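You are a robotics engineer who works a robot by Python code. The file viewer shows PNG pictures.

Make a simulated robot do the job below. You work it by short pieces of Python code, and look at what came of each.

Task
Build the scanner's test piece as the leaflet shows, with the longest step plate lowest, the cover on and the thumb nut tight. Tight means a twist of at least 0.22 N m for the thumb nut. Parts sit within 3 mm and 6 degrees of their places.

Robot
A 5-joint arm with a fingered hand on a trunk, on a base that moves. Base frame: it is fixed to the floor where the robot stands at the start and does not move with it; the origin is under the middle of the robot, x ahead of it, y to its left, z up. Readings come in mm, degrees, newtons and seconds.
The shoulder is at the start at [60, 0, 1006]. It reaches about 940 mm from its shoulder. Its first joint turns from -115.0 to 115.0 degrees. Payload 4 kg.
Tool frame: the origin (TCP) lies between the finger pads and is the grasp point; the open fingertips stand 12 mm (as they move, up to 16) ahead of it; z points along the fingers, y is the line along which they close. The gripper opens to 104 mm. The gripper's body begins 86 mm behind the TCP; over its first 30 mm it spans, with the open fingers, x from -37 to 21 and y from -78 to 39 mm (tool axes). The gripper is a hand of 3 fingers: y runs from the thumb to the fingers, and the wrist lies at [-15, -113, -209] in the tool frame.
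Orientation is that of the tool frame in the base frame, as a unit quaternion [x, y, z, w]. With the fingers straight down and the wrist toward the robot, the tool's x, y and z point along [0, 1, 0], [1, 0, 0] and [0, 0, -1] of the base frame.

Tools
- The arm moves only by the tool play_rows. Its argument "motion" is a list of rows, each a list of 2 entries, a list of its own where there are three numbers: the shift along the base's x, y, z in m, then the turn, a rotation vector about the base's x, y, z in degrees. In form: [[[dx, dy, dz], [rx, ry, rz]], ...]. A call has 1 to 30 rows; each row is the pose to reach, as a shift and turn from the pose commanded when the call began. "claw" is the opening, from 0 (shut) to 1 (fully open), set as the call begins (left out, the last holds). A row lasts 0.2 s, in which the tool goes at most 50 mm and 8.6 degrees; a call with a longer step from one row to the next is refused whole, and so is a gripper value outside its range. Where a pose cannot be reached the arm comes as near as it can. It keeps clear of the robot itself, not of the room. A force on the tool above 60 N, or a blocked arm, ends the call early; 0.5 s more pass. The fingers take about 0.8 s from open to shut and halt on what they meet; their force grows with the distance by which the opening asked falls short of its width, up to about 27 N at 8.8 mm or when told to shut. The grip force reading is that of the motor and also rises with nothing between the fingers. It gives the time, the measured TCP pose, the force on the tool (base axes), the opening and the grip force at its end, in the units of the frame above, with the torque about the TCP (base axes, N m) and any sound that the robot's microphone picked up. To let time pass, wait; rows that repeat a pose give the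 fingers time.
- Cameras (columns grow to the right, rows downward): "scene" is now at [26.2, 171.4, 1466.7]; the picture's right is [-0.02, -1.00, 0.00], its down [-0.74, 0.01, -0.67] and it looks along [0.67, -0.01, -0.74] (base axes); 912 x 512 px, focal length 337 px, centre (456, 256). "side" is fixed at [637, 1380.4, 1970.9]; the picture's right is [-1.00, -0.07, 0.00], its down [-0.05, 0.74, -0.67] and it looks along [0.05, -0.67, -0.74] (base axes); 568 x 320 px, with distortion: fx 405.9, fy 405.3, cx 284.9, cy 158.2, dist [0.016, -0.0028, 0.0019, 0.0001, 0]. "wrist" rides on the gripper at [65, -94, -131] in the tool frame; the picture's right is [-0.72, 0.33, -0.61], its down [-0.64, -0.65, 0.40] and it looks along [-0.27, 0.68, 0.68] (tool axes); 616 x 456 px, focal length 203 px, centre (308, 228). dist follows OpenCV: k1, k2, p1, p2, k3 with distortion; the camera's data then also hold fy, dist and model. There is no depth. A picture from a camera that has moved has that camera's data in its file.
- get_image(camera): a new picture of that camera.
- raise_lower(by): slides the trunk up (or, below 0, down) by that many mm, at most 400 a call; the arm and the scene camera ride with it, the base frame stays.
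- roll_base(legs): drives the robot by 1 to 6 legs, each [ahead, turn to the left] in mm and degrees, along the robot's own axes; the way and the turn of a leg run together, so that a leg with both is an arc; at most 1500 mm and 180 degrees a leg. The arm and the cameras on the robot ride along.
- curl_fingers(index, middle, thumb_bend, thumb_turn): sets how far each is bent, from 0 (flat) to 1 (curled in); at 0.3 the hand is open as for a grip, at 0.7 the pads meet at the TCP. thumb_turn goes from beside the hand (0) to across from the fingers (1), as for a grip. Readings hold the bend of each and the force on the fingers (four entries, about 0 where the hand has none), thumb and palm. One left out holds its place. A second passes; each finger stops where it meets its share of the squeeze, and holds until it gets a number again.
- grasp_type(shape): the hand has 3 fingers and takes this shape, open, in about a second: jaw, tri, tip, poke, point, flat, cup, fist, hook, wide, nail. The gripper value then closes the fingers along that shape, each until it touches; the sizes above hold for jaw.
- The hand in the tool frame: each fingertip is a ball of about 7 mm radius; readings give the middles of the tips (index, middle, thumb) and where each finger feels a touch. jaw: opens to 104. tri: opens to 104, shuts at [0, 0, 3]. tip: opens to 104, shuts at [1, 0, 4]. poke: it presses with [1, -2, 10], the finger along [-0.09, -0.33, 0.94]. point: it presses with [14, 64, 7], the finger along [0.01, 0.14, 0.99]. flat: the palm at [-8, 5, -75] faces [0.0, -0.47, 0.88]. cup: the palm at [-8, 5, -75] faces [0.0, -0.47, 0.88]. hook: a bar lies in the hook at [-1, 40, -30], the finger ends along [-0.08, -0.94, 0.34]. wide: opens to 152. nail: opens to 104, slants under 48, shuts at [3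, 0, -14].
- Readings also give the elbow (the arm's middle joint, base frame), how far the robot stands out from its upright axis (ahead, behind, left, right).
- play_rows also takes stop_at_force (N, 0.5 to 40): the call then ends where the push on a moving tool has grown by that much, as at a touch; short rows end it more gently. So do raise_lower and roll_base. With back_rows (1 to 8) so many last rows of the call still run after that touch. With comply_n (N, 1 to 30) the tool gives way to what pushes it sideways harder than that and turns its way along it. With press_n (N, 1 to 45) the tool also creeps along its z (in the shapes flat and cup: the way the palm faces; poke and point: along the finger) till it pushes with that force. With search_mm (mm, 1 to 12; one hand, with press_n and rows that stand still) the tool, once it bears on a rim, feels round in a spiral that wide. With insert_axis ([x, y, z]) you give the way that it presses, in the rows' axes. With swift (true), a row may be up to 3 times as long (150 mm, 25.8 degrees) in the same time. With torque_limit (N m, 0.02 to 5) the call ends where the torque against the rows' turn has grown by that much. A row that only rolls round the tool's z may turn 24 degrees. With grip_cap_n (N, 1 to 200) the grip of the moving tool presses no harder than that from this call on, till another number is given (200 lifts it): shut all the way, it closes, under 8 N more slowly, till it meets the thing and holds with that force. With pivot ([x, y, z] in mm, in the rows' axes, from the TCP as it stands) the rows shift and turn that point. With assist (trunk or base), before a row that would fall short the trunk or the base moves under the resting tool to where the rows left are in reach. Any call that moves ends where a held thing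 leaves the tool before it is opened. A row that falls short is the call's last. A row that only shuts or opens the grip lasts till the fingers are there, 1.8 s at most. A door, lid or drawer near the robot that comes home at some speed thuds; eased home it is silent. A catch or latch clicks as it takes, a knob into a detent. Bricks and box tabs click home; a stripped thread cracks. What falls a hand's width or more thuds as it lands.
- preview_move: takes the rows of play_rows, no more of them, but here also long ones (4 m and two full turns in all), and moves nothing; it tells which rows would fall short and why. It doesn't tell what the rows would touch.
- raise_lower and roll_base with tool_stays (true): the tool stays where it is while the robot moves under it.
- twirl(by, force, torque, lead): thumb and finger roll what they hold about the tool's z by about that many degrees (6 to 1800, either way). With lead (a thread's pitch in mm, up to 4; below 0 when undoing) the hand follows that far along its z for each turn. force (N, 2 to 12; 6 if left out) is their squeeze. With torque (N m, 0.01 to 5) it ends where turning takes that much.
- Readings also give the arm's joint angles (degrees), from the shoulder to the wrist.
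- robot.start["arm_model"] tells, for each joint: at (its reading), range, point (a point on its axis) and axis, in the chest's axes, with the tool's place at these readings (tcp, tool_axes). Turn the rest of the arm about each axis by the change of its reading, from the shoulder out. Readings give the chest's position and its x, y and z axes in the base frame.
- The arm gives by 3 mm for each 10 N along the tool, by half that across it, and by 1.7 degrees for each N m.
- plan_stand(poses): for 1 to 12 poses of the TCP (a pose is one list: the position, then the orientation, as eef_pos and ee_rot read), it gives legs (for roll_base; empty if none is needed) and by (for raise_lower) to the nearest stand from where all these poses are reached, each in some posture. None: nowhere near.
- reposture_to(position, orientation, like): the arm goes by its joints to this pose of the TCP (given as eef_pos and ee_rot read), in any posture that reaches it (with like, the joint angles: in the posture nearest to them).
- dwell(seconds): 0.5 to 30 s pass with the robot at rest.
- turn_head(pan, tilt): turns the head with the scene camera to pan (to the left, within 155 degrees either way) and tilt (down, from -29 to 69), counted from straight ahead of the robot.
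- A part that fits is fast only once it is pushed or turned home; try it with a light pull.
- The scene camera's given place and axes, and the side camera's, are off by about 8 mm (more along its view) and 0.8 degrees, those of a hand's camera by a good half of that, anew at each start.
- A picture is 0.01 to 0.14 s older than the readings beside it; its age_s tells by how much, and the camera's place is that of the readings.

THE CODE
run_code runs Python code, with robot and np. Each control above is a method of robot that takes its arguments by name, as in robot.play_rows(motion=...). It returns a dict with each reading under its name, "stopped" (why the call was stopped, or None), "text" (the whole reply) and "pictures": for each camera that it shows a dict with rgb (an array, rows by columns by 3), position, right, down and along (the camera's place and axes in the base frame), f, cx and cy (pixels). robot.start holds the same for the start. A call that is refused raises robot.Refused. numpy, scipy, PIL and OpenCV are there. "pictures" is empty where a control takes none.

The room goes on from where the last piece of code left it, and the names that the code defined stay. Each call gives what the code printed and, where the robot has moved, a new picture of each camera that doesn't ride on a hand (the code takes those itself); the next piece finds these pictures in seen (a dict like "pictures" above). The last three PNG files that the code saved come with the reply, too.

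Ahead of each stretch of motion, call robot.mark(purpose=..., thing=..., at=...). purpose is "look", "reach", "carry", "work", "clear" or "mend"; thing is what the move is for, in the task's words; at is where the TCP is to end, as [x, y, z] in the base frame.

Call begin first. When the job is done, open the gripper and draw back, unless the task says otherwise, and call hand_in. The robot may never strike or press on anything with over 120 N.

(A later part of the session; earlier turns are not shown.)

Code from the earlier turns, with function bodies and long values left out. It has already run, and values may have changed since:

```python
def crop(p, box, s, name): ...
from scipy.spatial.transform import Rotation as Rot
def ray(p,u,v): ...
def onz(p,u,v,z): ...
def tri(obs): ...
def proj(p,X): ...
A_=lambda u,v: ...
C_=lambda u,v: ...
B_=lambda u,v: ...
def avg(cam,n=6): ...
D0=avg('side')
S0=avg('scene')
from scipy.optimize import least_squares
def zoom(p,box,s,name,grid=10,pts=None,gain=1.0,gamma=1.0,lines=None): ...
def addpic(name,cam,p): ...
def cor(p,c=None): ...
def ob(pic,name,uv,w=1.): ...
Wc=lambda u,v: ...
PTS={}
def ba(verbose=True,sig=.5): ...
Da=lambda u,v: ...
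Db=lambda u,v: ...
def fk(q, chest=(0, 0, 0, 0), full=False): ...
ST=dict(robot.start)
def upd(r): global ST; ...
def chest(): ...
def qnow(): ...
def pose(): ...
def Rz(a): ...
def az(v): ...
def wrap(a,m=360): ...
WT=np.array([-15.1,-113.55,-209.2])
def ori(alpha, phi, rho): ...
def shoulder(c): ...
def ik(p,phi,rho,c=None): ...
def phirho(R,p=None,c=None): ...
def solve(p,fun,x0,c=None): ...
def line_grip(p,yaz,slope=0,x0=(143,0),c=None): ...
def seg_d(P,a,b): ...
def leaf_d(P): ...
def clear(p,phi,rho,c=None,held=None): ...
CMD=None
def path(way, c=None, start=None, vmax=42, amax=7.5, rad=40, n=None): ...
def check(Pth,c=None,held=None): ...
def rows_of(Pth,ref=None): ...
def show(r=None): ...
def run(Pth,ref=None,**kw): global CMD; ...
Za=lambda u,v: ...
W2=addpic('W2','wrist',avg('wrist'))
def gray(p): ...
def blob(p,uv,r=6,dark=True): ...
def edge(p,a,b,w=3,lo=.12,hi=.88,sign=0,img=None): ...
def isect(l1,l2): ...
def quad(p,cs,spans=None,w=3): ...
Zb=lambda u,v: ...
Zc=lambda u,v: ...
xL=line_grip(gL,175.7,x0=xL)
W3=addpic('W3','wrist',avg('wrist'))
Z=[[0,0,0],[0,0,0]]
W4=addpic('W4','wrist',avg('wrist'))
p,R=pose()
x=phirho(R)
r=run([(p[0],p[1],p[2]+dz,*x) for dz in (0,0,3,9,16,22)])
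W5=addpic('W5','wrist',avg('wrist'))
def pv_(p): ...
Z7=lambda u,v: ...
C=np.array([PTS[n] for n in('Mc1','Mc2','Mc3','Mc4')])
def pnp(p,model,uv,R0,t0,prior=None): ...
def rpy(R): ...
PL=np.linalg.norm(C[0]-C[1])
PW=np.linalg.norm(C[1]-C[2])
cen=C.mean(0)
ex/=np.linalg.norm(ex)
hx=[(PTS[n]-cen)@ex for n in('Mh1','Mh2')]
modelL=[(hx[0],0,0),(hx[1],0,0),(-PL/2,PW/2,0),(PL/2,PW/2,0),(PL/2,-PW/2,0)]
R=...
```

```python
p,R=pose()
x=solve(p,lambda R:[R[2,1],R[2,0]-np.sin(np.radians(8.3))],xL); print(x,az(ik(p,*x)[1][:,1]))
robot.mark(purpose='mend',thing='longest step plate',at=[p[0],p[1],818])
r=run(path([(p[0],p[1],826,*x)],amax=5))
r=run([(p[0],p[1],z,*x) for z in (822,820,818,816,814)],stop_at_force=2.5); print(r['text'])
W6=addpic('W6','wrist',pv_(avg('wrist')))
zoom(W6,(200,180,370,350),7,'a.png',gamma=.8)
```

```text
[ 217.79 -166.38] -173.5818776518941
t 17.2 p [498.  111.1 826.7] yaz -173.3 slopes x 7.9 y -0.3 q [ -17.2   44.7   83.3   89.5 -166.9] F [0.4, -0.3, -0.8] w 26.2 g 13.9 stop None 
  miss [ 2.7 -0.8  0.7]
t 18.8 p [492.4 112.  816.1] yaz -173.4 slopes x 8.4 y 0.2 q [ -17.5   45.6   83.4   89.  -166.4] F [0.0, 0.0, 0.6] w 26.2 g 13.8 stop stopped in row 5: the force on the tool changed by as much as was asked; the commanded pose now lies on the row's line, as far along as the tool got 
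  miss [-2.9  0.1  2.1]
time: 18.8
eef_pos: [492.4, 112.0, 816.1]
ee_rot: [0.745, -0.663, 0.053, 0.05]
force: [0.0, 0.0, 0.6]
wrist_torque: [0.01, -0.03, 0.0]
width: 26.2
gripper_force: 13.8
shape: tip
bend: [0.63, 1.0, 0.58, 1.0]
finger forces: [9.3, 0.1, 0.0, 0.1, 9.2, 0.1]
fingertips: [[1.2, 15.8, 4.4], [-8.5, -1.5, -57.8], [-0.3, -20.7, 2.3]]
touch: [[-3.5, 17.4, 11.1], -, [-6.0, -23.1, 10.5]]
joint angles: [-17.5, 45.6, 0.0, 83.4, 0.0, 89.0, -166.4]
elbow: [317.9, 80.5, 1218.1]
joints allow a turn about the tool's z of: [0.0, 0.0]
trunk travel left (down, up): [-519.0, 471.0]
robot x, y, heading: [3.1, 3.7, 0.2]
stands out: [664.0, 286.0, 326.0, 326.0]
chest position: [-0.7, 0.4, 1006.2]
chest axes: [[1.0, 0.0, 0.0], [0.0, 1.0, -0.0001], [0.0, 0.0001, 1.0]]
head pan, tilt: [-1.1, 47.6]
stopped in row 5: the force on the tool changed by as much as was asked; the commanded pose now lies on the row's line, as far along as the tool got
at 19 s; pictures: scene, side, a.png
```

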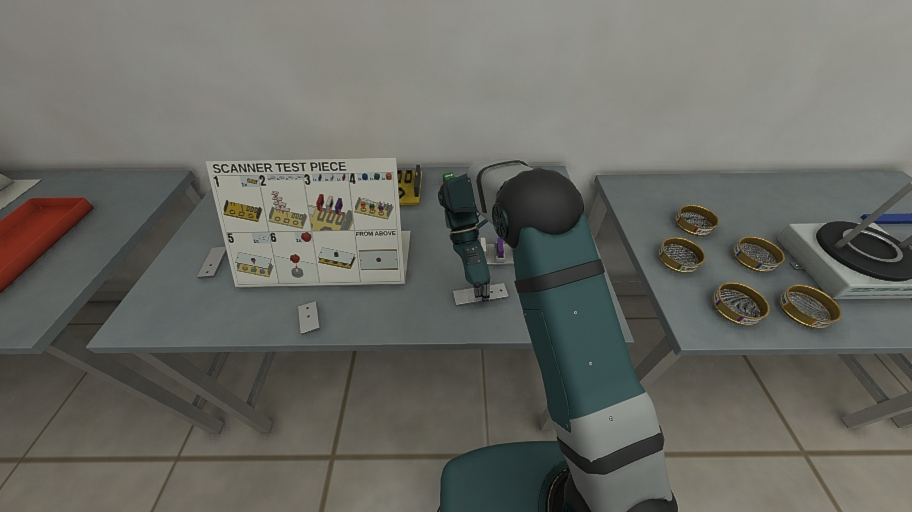

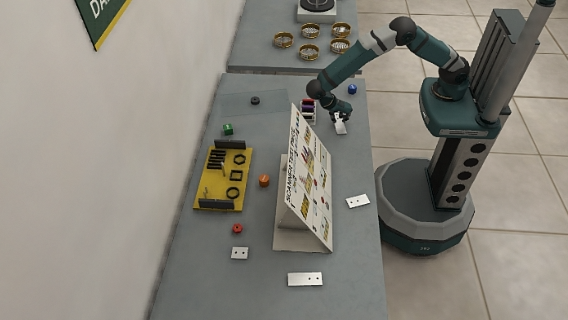

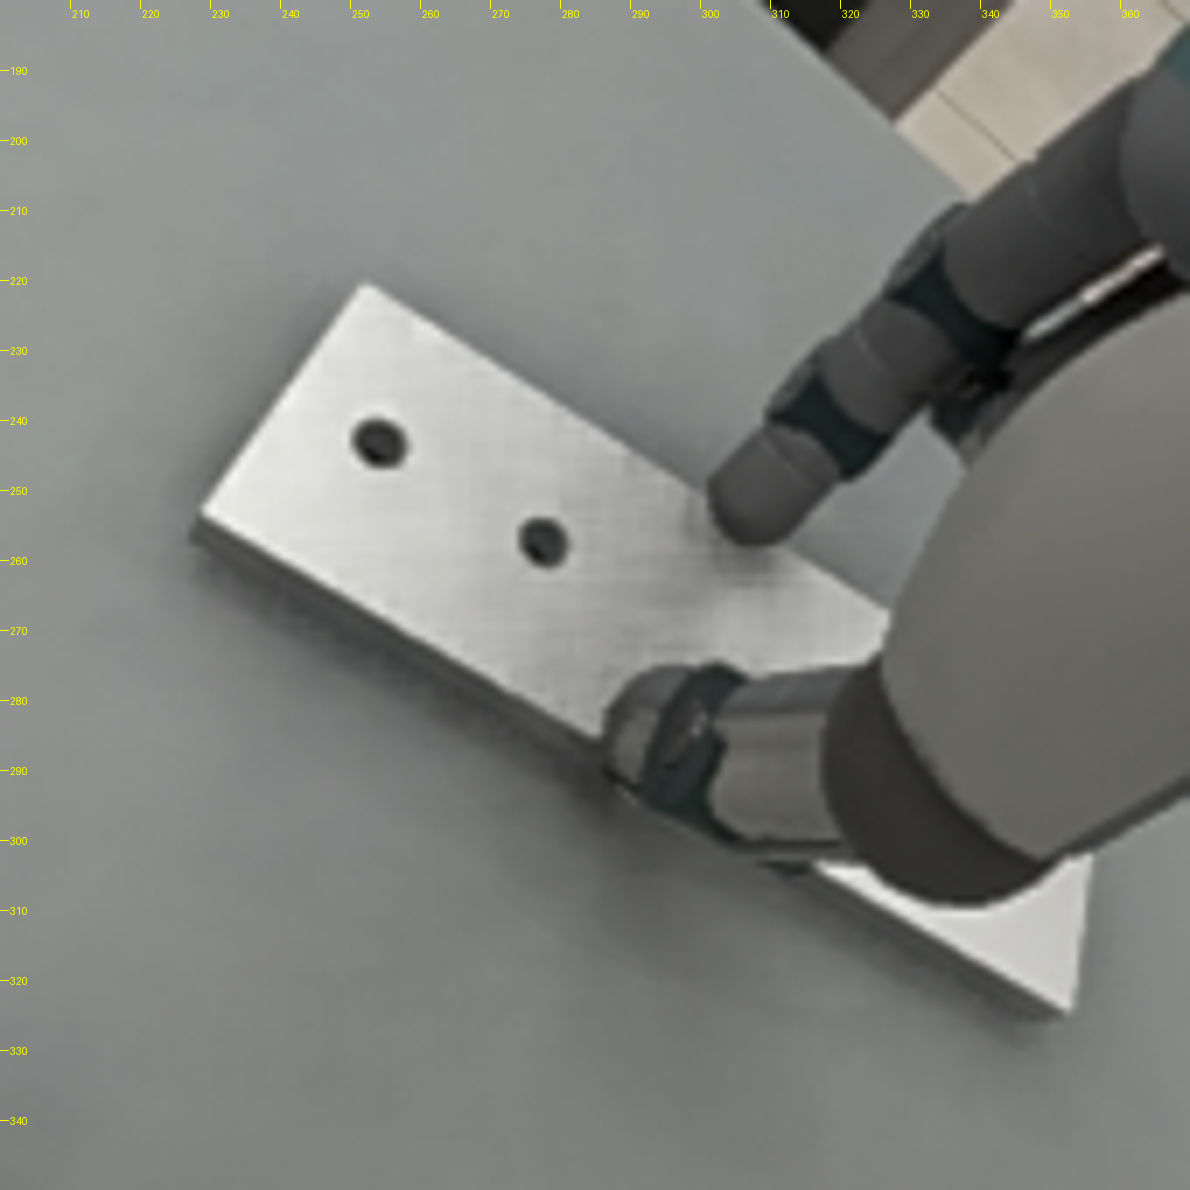

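```python
def run(Pth,ref=None,quiet=False,**kw):
    global CMD
    Pth=np.array(Pth,float); m=int(np.ceil(len(Pth)/30))
    for part in np.array_split(Pth,m):
        ref=CMD if CMD is not None else pose()
        r=upd(robot.play_rows(motion=rows_of(part,ref),**kw)); kw.pop('claw',None)
        if r['stopped']:
            Q=np.vstack([ref[0],part[:,:3]]); p=pose()[0]; best=None
            for i in range(len(part)):
                d=Q[i+1]-Q[i]; t=np.clip((p-Q[i])@d/max(d@d,1e-9),0,1); c=Q[i]+t*d
                if best is None or np.linalg.norm(c-p)<best[0]-1e-6: best=(np.linalg.norm(c-p),c,i)
            CMD=(best[1],ik(best[1],*part[best[2]][3:])[1]); break
        CMD=(part[-1][:3].copy(),ik(part[-1][:3],*part[-1][3:])[1])
    show(); print('  off command',pose()[0]-CMD[0],np.degrees(Rot.from_matrix(pose()[1]@CMD[1].T).as_rotvec())); return r
def hand():
    print('  shape',ST['shape'],'bend',ST['bend'],'ff',ST['finger forces'],'tips',ST['fingertips'],[l for l in ST['text'].split('\n') if l.startswith(('touch','sound','heard'))])
def tipsw():
    p,R=pose(); return np.array([p+R@np.array(t) for t in ST['fingertips']])
def here():
    p,R=CMD if CMD is not None else pose(); return np.r_[p,phirho(R,p)]
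CMD=(np.array([492.3,110.8,816.1]),ik([492.3,110.8,816.1],*x)[1])
r=upd(robot.grasp_type(shape='nail')); show(); hand()
r=run([here()],claw=49/104); hand(); print(tipsw())
W7=addpic('W7','wrist',pv_(avg('wrist')))
h,cc=[(379,443),(543,542)],[(1072,1013),(200,512),(364,280),(1110,745)]
zoom(W7,(200,180,370,350),7,'a.png',gamma=.8)
```

```text
t 19.7 p [492.3 112.  816. ] yaz -173.2 slopes x 8.4 y 0.3 q [ -17.5   45.6   83.4   89.  -166.4] F [0.5, -0.6, 0.2] w 94.8 g 0.0 stop None 
  shape nail bend [0.33, 0.94, 0.34, 0.98] ff [0.1, 0.0, 0.0, 0.1, 0.1, 0.0] tips [[0.2, 52.7, 4.0], [-9.6, -5.3, -49.3], [0.6, -56.6, 2.1]] []
t 21.6 p [492.5 112.  816. ] yaz -173.2 slopes x 8.4 y 0.3 q [ -17.5   45.6   83.4   89.  -166.4] F [-0.1, 0.4, 0.4] w 51.6 g 10.2 stop None 
  off command [ 0.2  1.2 -0.1] [-0.08  0.25  0.4 ]
  shape nail bend [0.62, 0.94, 0.38, 1.0] ff [0.0, 0.1, 0.0, 0.0, 0.1, 0.0] tips [[0.7, 29.9, -12.8], [-9.9, -4.6, -49.0], [-0.6, -29.9, -11.1]] []
[[462.73 109.62 828.9 ]
 [495.27 129.36 863.02]
 [521.98 117.74 826.76]]
at 22 s; pictures: scene, side, a.png
```

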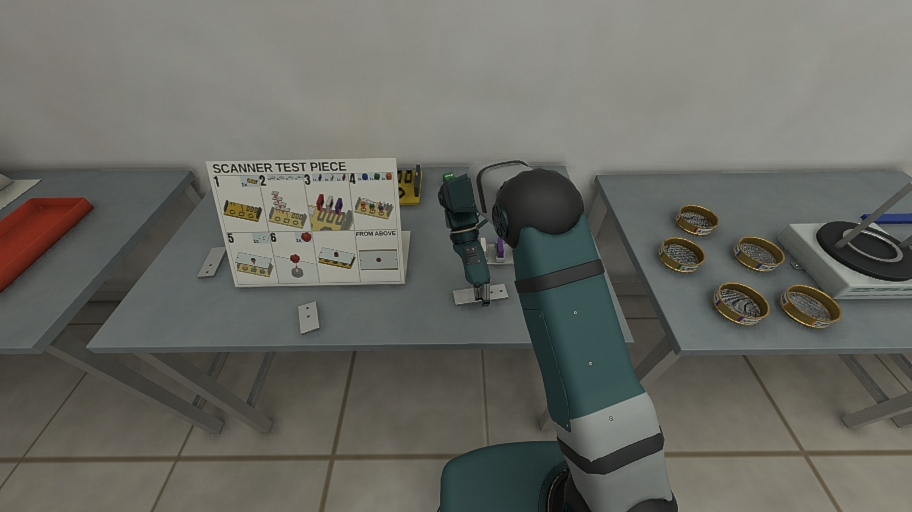

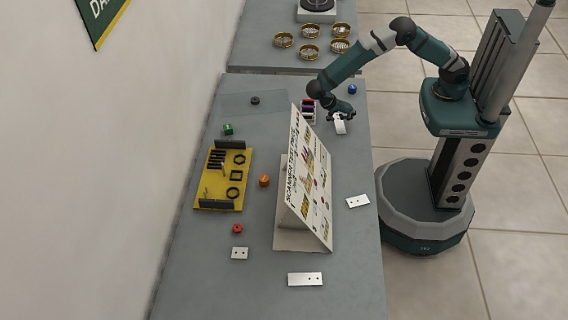

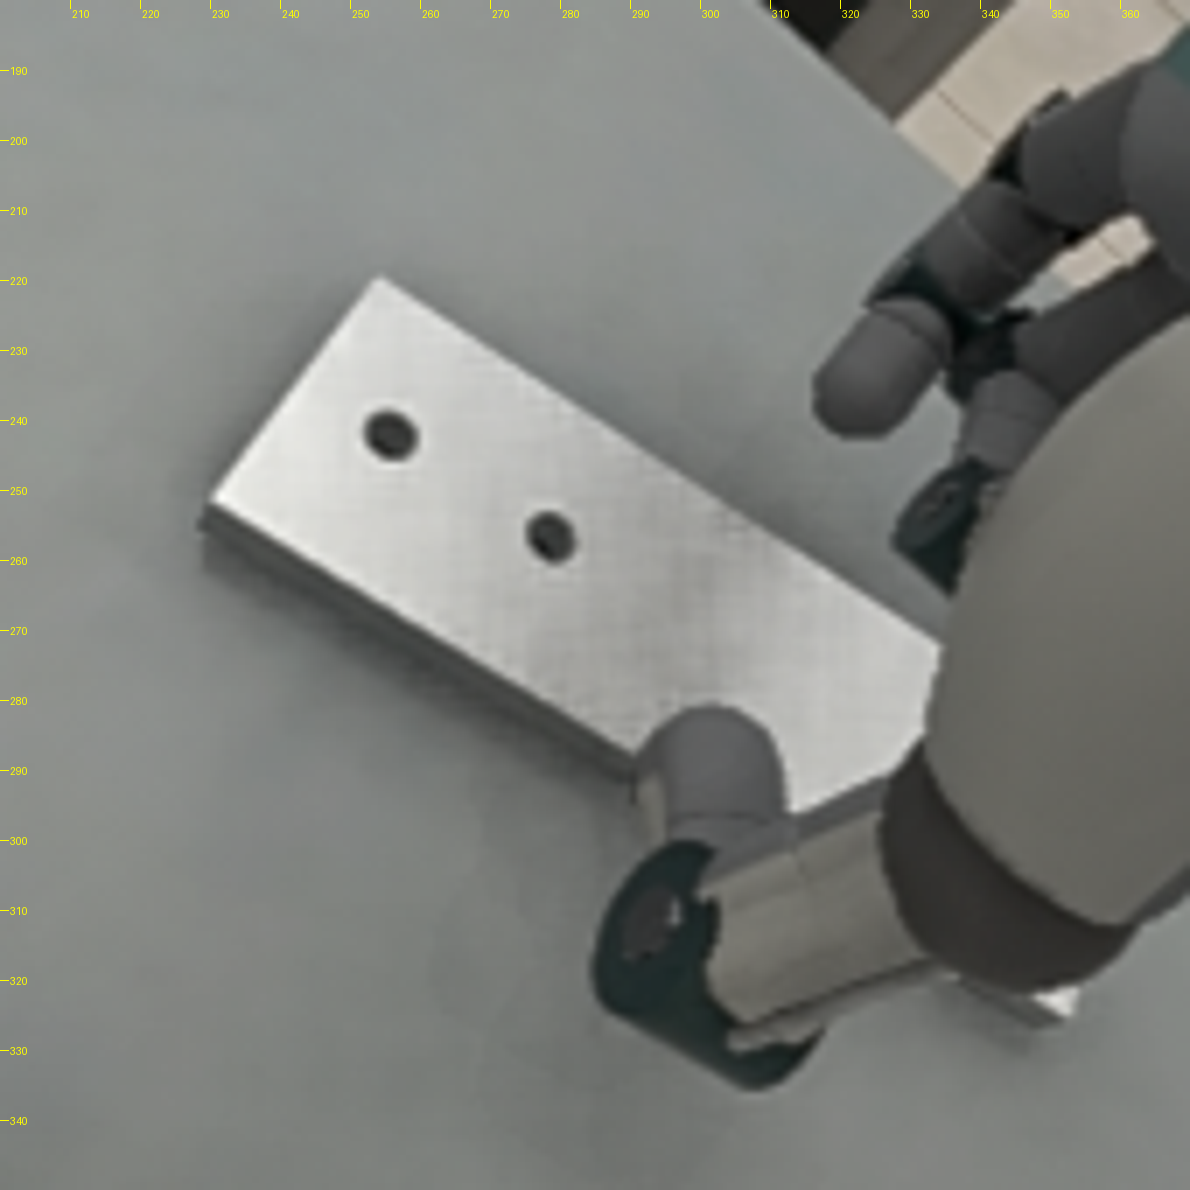

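```python
def plate_pose(Wp,model,uv,R0,t0,flat=None):
    pr=None if flat is None else (lambda t,R:np.array([(t[2]-flat)*2,R[2,0]*200,R[2,1]*200]))
    return pnp(Wp,model,uv,R0,t0,pr)
h,cc=[(391,435),(550,537)],[(1075,1015),(210,498),(380,274),(1115,745)]
l0=edge(W7,Z7(210,498),Z7(630,753)); l1=edge(W7,Z7(210,498),Z7(380,274)); l2=edge(W7,Z7(380,274),Z7(935,640))
uv=[blob(W7,Z7(*u),7)[0] for u in h]+[Z7(*cc[0]),isect(l0,l1),isect(l1,l2)]
t,R,e=pnp(W7,modelL,uv,Rz(-83),cen); print(t,rpy(R),e)
t,R,e=plate_pose(W7,modelL,uv,Rz(-83),cen,807.8); print(t,rpy(R),e)
tw=tipsw(); mid=(tw[0]+tw[2])/2; print(mid, R.T@(tw[0]-t),R.T@(tw[2]-t))
```

```text
[492.99 117.33 808.61] [-81.36  -0.49  -0.37] [-0.06 -0.03  0.08 -0.21 -0.03  0.08  0.08  0.09 -0.09  0.05]
[492.73 117.41 807.92] [-81.23  -0.03   0.01] [ 0.02  0.07  0.06 -0.1  -0.61 -0.09  0.32  0.12 -0.07  0.2   0.24 -0.1   0.03]
[492.35 113.68 827.83] [  3.12 -30.83  20.98] [ 4.12 28.96 18.84]
at 22 s; pictures: none, as the robot has not moved
```

```python
g=CMD[0]+[0.6,2.8,0]; x=line_grip(g,188.3,slope=-2,x0=x); print(x)
r=run([(g[0],g[1],z,*x) for z in (812,807,803,800,798,796,794,792)],stop_at_force=2.5); hand(); print(tipsw())
if r['stopped'] and pose()[0][2]<801:
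    r=upd(robot.play_rows(motion=[Z]*6,claw=0,grip_cap_n=12,press_n=3)); show(); hand(); print(r['text'][-400:]); print(tipsw())
W8=addpic('W8','wrist',pv_(avg('wrist')))
zoom(W8,(200,180,370,350),7,'a.png',gamma=.8)
```

```text
[ 215.53 -168.56]
t 24.0 p [492.3 115.6 795.2] yaz -171.6 slopes x 6.7 y -1.7 q [ -17.7   46.3   85.7   84.  -168.3] F [-0.3, 0.1, 2.0] w 49.0 g 0.0 stop stopped in row 8: the force on the tool changed by as much as was asked; the commanded pose now lies on the row's line, as far along as the tool got 
  off command [-0.6  2.   0. ] [-0.13  0.28  0.09]
  shape nail bend [0.59, 0.93, 0.38, 1.0] ff [2.0, 0.0, 0.0, 0.0, 0.0, 0.0] tips [[0.6, 30.7, -13.2], [-8.5, -4.6, -46.8], [-0.5, -32.2, -14.3]] ['touch: [[3.2, 30.1, -4.7], -, -]']
[[461.42 112.   807.46]
 [493.48 129.83 840.8 ]
 [523.41 122.38 810.3 ]]
t 26.3 p [492.4 116.  794.7] yaz -171.4 slopes x 6.7 y -1.9 q [ -17.7   46.3   85.7   83.7 -168.4] F [0.7, -0.6, 3.3] w 34.0 g 12.1 stop None 
  shape nail bend [0.69, 1.0, 0.46, 1.0] ff [11.9, 0.1, 0.0, 0.1, 12.3, 0.1] tips [[2.0, 23.9, -14.1], [-9.1, -3.0, -58.4], [1.9, -26.5, -15.5]] ['touch: [[-0.5, 19.3, -9.5], -, [-0.9, -20.5, -9.7]]']
ngles: [-17.7, 46.3, 0.0, 85.7, 0.0, 83.7, -168.4]
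elbow: [318.8, 82.4, 1213.0]
joints allow a turn about the tool's z of: [0.0, 0.0]
trunk travel left (down, up): [-519.0, 471.0]
robot x, y, heading: [3.1, 3.7, 0.2]
stands out: [656.0, 286.0, 326.0, 326.0]
chest position: [-0.8, 0.3, 1006.2]
chest axes: [[1.0, -0.0001, 0.0001], [0.0001, 1.0, 0.0], [-0.0001, 0.0, 1.0]]
head pan, tilt: [-1.1, 47.6]
[[468.37 112.05 808.16]
 [491.18 131.87 851.7 ]
 [518.1  119.79 811.17]]
at 26 s; pictures: scene, side, a.png
```

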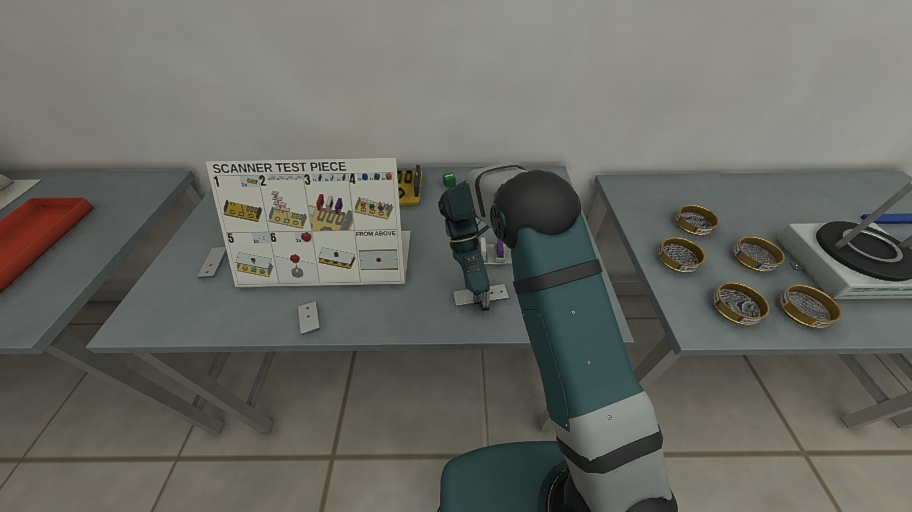

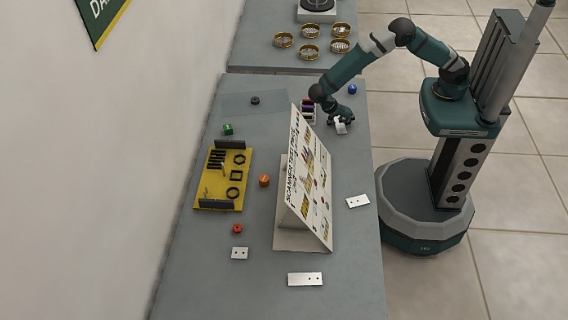

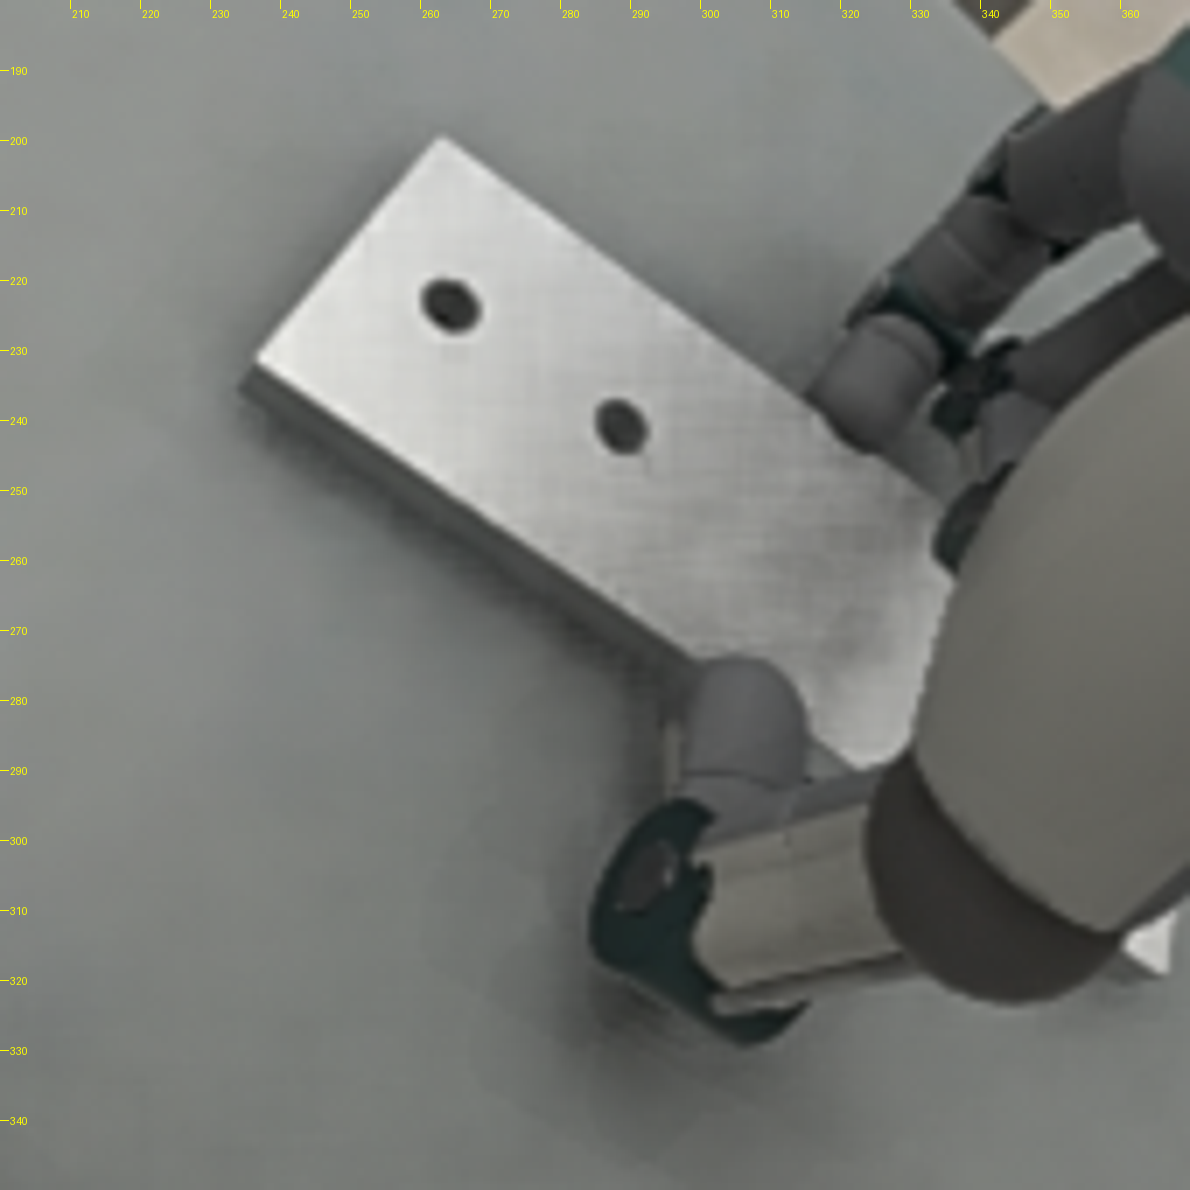

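```python
robot.mark(purpose='carry',thing='longest step plate',at=[978,483,805])
CMD=(np.r_[CMD[0][:2],pose()[0][2]-.8],CMD[1]); w=here()
r=run([w+[0,0,dz,0,0] for dz in (4,12,20,28)]); hand()
W9=addpic('W9','wrist',pv_(avg('wrist')))
zoom(W9,(200,180,380,350),7,'a.png',gamma=.8)
def meas_plate(Wp,model,R0,t0,Lp,Wd=39.6,sp=(.04,.42)):
    q=cor(Wp); pr=lambda m:proj(q,t0+R0@np.array(m,float))
    hs=[blob(Wp,pr(m),8)[0] for m in model[:2]]; sh=np.mean([h-pr(m) for h,m in zip(hs,model[:2])],0)
    c=[pr(m)+sh for m in ((-Lp/2,Wd/2,0),(Lp/2,Wd/2,0),(Lp/2,-Wd/2,0),(-Lp/2,-Wd/2,0))]
    return hs,c
for Wp in (W8,W9):
    l0=edge(Wp,Z7(254,358),Z7(680,655)); l1=edge(Wp,Z7(254,358),Z7(441,135)); l2=edge(Wp,Z7(441,135),Z7(790,385))
    uv=[blob(Wp,Z7(*u),8)[0] for u in [(451,306),(621,426)]]+[isect(l0,l1),isect(l1,l2)]
    t,R,e=pnp(Wp,modelL[:2]+modelL[3:],uv,Rz(-83),cen); pt,Rt=Wp['tool']; print(t,rpy(R),e,'in tool',Rt.T@(t-pt))
```

```text
t 27.6 p [492.6 115.1 820.8] yaz -171.4 slopes x 6.9 y -1.8 q [ -17.7   43.6   85.6   86.6 -168.4] F [0.0, -0.1, -0.7] w 33.7 g 12.3 stop None 
  off command [-0.3  1.5 -1.1] [-0.27  0.12  0.26]
  shape nail bend [0.69, 1.0, 0.46, 1.0] ff [10.8, 0.0, 0.0, 0.0, 10.9, 0.0] tips [[1.7, 23.8, -12.2], [-9.1, -3.0, -58.4], [2.5, -25.4, -13.2]] ['touch: [[-1.1, 18.6, -9.3], -, [0.1, -20.9, -9.5]]']
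[491.25 116.81 807.91] [-80.92   0.12  -0.03] [ 0.02  0.04 -0.01 -0.02 -0.01 -0.01 -0.01 -0.01] in tool [  0.58   0.59 -13.26]
[493.61 116.63 833.78] [-81.75  -1.22  -0.84] [ 0.1   0.07 -0.03 -0.04 -0.04 -0.02 -0.02 -0.02] in tool [  0.2   -1.64 -13.  ]
at 28 s; pictures: scene, side, a.png
```

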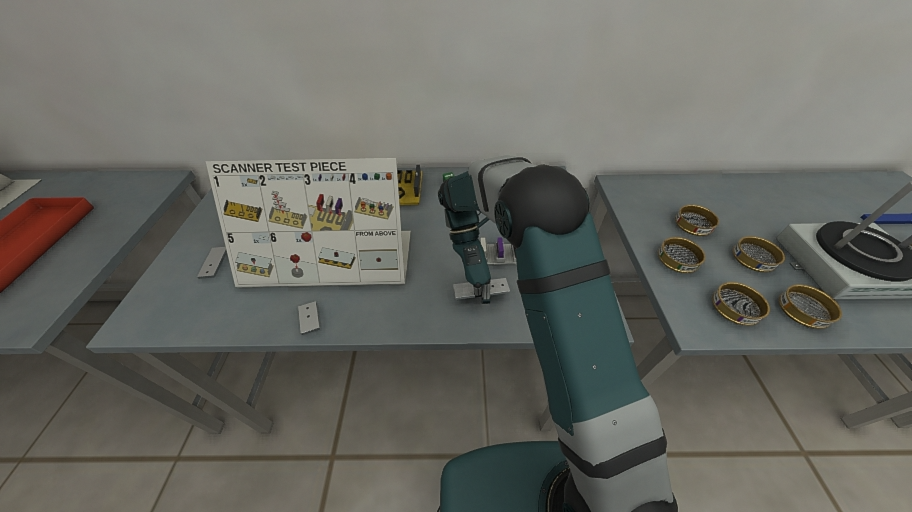

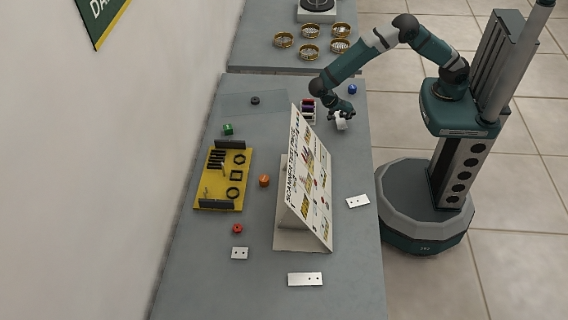

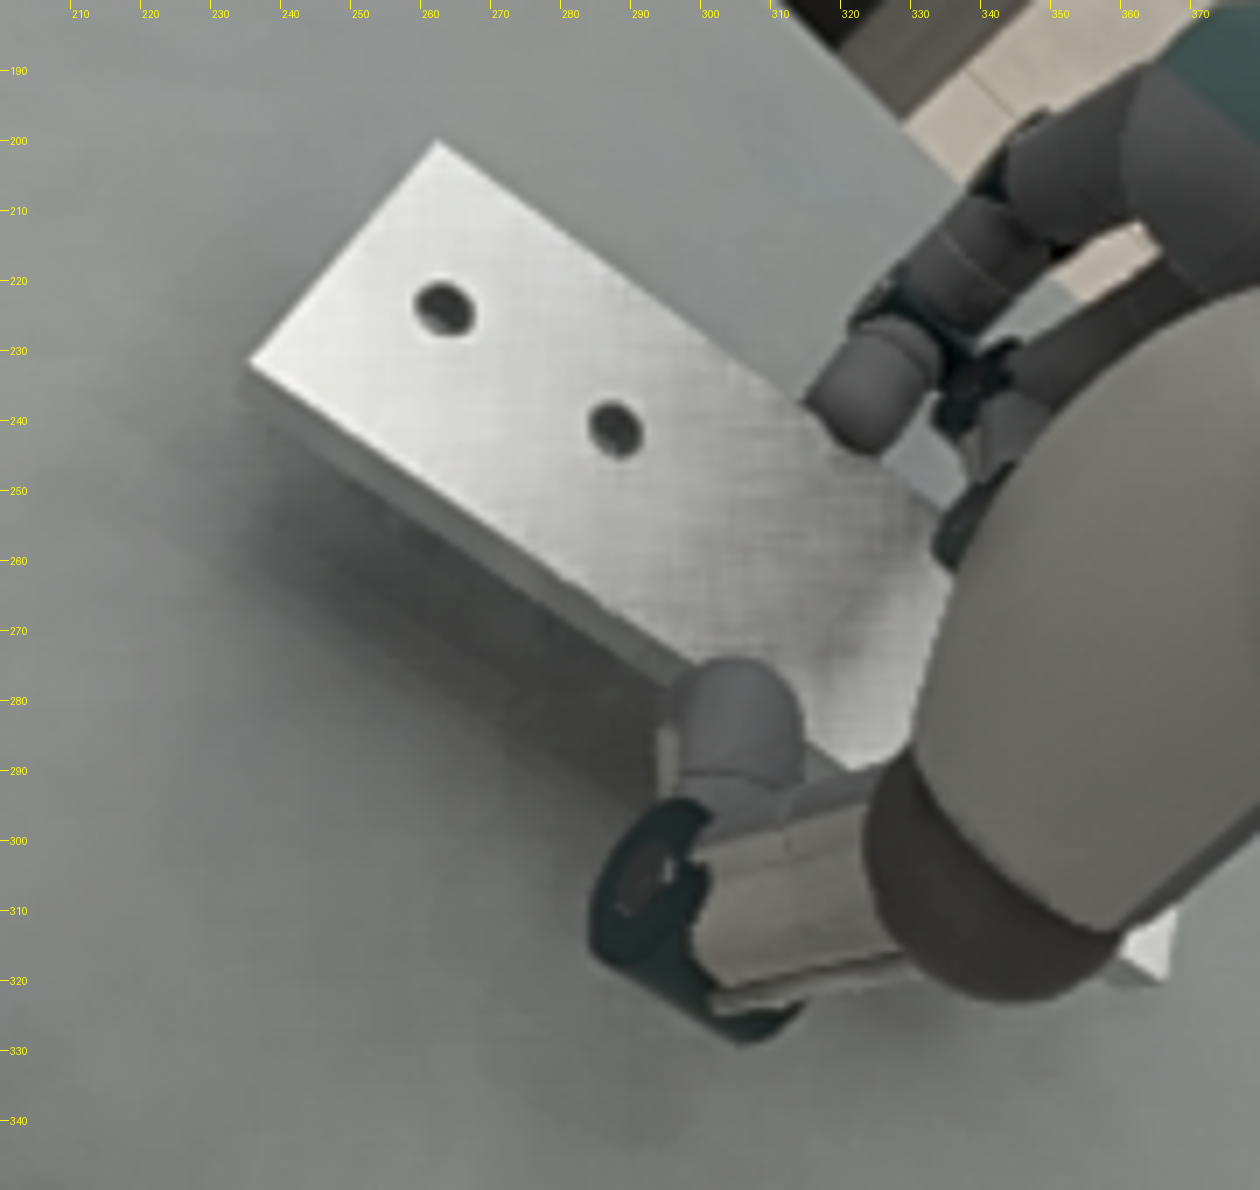

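```python
PRI={'PT':('T',8,.5),'T':(None,800.,.3)}
ba(False)
def bearing(p,uvs):
    q=cor(p); return q['position'][:2],np.mean([ray(q,*u)[1][:2]/np.linalg.norm(ray(q,*u)[1][:2]) for u in uvs],0),[az(ray(q,*u)[1]) for u in uvs]
Z5=lambda u,v:(350+u/5,v/5)
for a,b in ((bearing(W2,[(305,95),(266.5,172.5)]),bearing(D0,[Z5(392,850),Z5(450,690)])),(bearing(W2,[(372.5,160),(315,216)]),bearing(D0,[Z5(440,1035),Z5(590,697)]))):
    print(isect(a,b),a[2],b[2])
T=800.; Dc=cor(D0)
for n,uv,h in [('base BL',Da(61,744),10),('base FL',Da(457,762),10),('base FR',Da(542,264),10),('base BR',Da(197,246),10),('circle',Da(383,620),18),('square',Da(411,480),18),('hex',Da(438,351),18),
  ('stud foot',Da(316,490),10),('pin1 foot',Da(167,666),10),('pin2 foot',Da(177,622),10),('orange top',Da(632,503),32),('nut top',Da(417,899),14),('P4 h1',Da(408,1100),8),('P4 h2',Da(468,1103),8),
  ('P3 h1',Db(764,123),8),('P3 h2',Db(827,109),8),('foot BL',Da(700,1079),4)]:
    print(n,onz(Dc,*uv,T+h))
for n in ('leaf TL','leaf TR','leaf BL','leaf BR','table FR','table BR','base FR','2nd hole1','2nd hole2','green top','blue top','knob'): print(n,PTS[n])
print('FL',onz(cor(S0),86,347,T),'legs',onz(cor(S0),266,430,0),onz(cor(S0),546,428,0))
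zoom(S0,(60,330,700,470),2.2,'a.png',grid=50,gamma=.7)
```

```text
rms 0.2101920860217473 {'scene': array([-1.54, -0.57, -9.12, -0.46, -0.77,  0.21]), 'side': array([ 2.38,  0.6 , -2.41,  0.36, -0.03,  0.32]), 'wrist': array([-1.53,  0.42, -9.27, -0.17,  0.21, -0.22])} {'T': np.float64(800.1), 'PT': np.float64(808.4)}
[ -54.58 -135.66] [np.float64(-157.89431072700506), np.float64(-157.86967222253566)] [np.float64(-114.49921499609776), np.float64(-114.3313933758271)]
[-50.74 130.15] [np.float64(178.0060826821906), np.float64(178.90905003802183)] [np.float64(-118.8242905015807), np.float64(-118.55417297279021)]
base BL [1013.36  584.02  810.  ]
base FL [840.21 582.88 810.  ]
base FR [838.97 284.12 810.  ]
base BR [1011.77  282.29  810.  ]
circle [882.2  514.37 818.  ]
square [881.63 432.91 818.  ]
hex [880.48 352.13 818.  ]
stud foot [926.52 435.05 810.  ]
pin1 foot [975.66 539.62 810.  ]
pin2 foot [976.   515.13 810.  ]
orange top [776.43 451.75 832.  ]
nut top [846.69 655.25 814.  ]
P4 h1 [837.75 744.79 808.  ]
P4 h2 [813.65 744.63 808.  ]
P3 h1 [461.23 523.66 808.  ]
P3 h2 [438.81 516.13 808.  ]
foot BL [722.46 725.92 804.  ]
leaf TL [ 681.4   723.21 1066.55]
leaf TR [ 683.25  303.55 1065.5 ]
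leaf BL [529.44 722.4  807.41]
leaf BR [529.25 301.54 809.54]
table FR [ 366.53 -208.43  800.01]
table BR [1042.69 -213.6   799.94]
base FR [839.58 285.23 812.1 ]
2nd hole1 [577.45 816.03 808.39]
2nd hole2 [601.41 818.6  808.39]
green top [950.77 191.94 833.1 ]
blue top [ 431.74 -100.03  832.95]
knob [861.78  -1.18 821.13]
FL [376.11 989.77 800.  ] legs [416.83 954.75   0.  ] [ 406.95 -175.47    0.  ]
at 28 s; pictures: a.png
```

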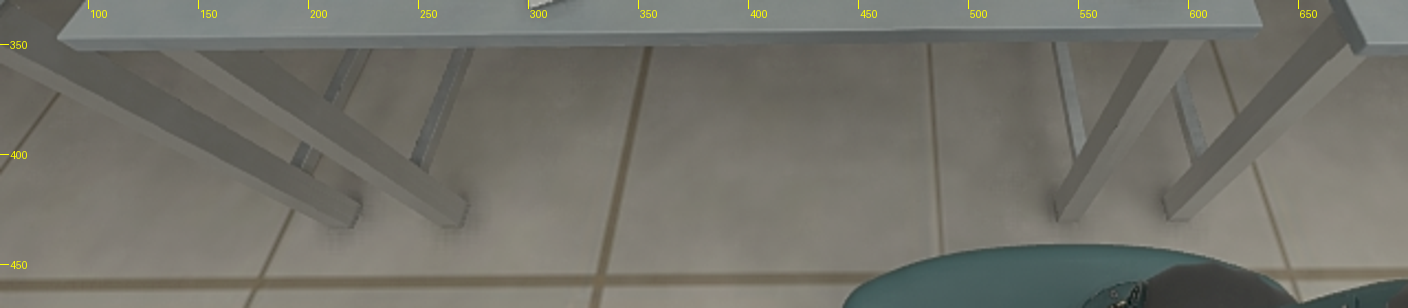

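```python
pt,Rt=W9['tool']; tL,RL=Rt.T@(np.array([492.6,116.8,833.8])-pt),Rt.T@Rz(-81.3)   # plate in the tool frame
def tool_for(tp,Rp,tin,Rin):
    R=Rp@Rin.T; return np.array(tp)-R@tin,R
def stand_for(p,R,sx,h=0.):
    a=R@[0,.6018,.7986]; al=az(a); W=p+R@WT
    if abs(al)>90: al=wrap(al+180)
    s=np.array([sx,W[1]-(W[0]-sx)*np.tan(np.radians(al))]); return s-60*np.array([np.cos(np.radians(h)),np.sin(np.radians(h))]),al
def sim_legs(c,legs):
    x,y,h=c[0],c[1],c[3]; out=[]
    for d,t in legs:
        for k in range(30):
            hm=np.radians(h+t/60); x+=d/30*np.cos(hm); y+=d/30*np.sin(hm); h+=t/30; out.append((x,y,h))
    return np.array(out)
def base_room(tr):
    col=np.array([[-52,133],[-52,-133],[-195,133],[-195,-133]]); m=[]
    for x,y,h in tr:
        P=col@Rz(h)[:2,:2].T+[x,y]; a=370-P[:,0].max()
        lg=min(np.hypot(max(0,405-x),y-ly) for ly in (-155,912,1090))-262; m.append((a,lg))
    return np.min(m,0)
pG,RG=tool_for([975.9,488.8,818],Rz(90),tL,RL); C1,al=stand_for(pG,RG,425,3); print(pG,C1,al)
c=chest()
s=least_squares(lambda v:sim_legs(c,[(130,v[0]),(v[1],0),(230,3-v[0])])[-1,:2]-C1,[60,200]); legs=[[130,s.x[0]],[s.x[1],0],[230,3-s.x[0]]]
tr=sim_legs(c,legs); print(legs,tr[-1],base_room(tr))
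r=upd(robot.raise_lower(by=344)); CMD=None; show(); hand()
r=upd(robot.roll_base(legs=legs)); show(); hand(); print(chest(),ST['robot x, y, heading'])
S3=addpic('S3','scene',avg('scene')); W10=addpic('W10','wrist',pv_(avg('wrist')))
zoom(W10,(0,0,616,456),2,'a.png',grid=50)
```

```text
[976.16 490.48 805.  ] [365.08 374.81] 9.297130369111692
[[130, np.float64(65.9047447628809)], [np.float64(201.39506156215813), 0], [230, np.float64(-62.904744762880895)]] [365.08 374.81   3.  ] [ 49.89 111.36]
t 32.3 p [ 493.7  115.5 1164.6] yaz -171.4 slopes x 6.9 y -1.8 q [ -17.7   43.7   85.5   86.6 -168.4] F [-0.1, -0.1, -1.2] w 33.7 g 11.9 stop None 
  shape nail bend [0.69, 1.0, 0.46, 1.0] ff [11.5, 0.1, 0.1, 0.0, 11.4, 0.0] tips [[1.7, 23.8, -12.2], [-9.3, -1.6, -59.1], [1.0, -26.0, -15.1]] ['touch: [[-0.8, 18.4, -10.2], -, [-1.2, -20.5, -9.7]]']
t 39.6 p [ 850.4  524.8 1164.4] yaz -168.0 slopes x 6.8 y -1.8 q [ -17.7   43.6   85.6   86.6 -168.4] F [0.3, 0.0, -0.5] w 33.1 g 12.1 stop None 
  shape nail bend [0.68, 1.0, 0.47, 1.0] ff [10.2, 0.1, 0.0, 0.0, 10.3, 0.1] tips [[1.7, 23.8, -12.2], [-9.3, -1.6, -59.1], [1.0, -26.0, -15.1]] ['touch: [[-1.2, 18.3, -10.8], -, [-0.7, -21.1, -10.0]]']
(365.1, 379.6, 1349.6, np.float64(3.583482720865016)) [364.6, 373.4, 3.3]
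at 40 s; pictures: scene, side, a.png
```

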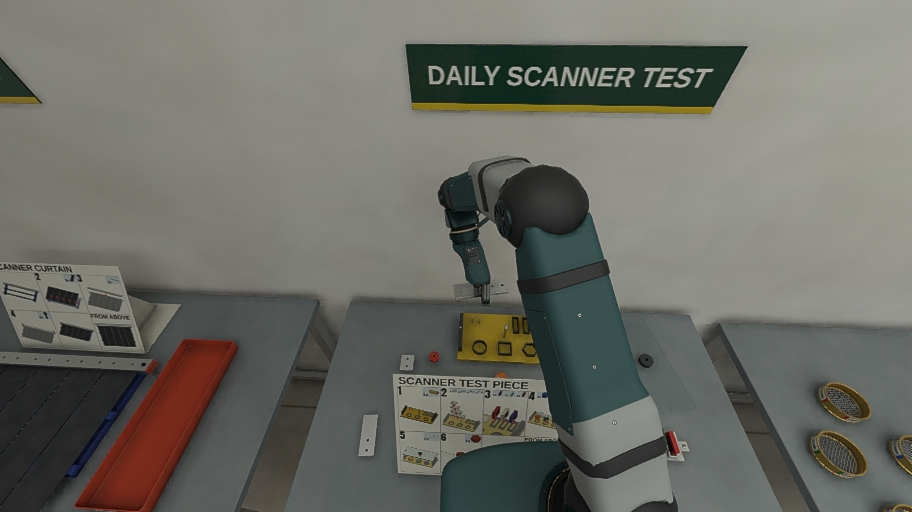

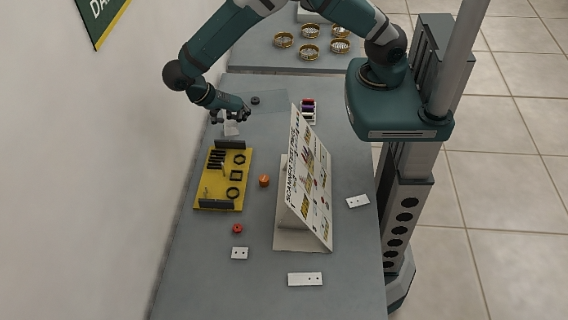

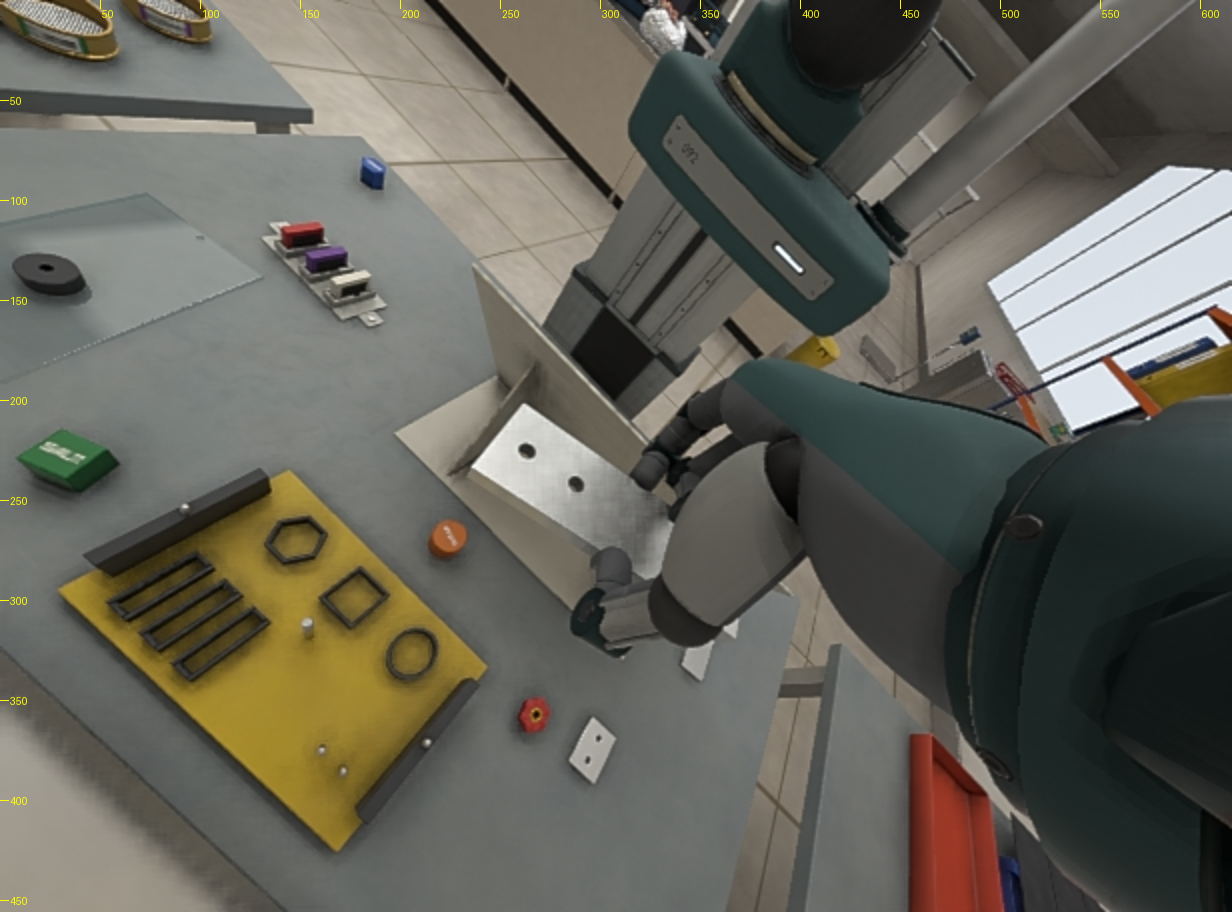

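```python
W10=addpic('W10','wrist',pv_(avg('wrist',12)))
zoom(W10,(20,225,140,345),10,'a.png',gamma=.8)
zoom(W10,(125,225,250,350),10,'b.png',gamma=.8)
zoom(W10,(145,325,315,435),8,'c.png',gamma=.8)
```

```text
at 40 s; pictures: a.png, b.png, c.png
```

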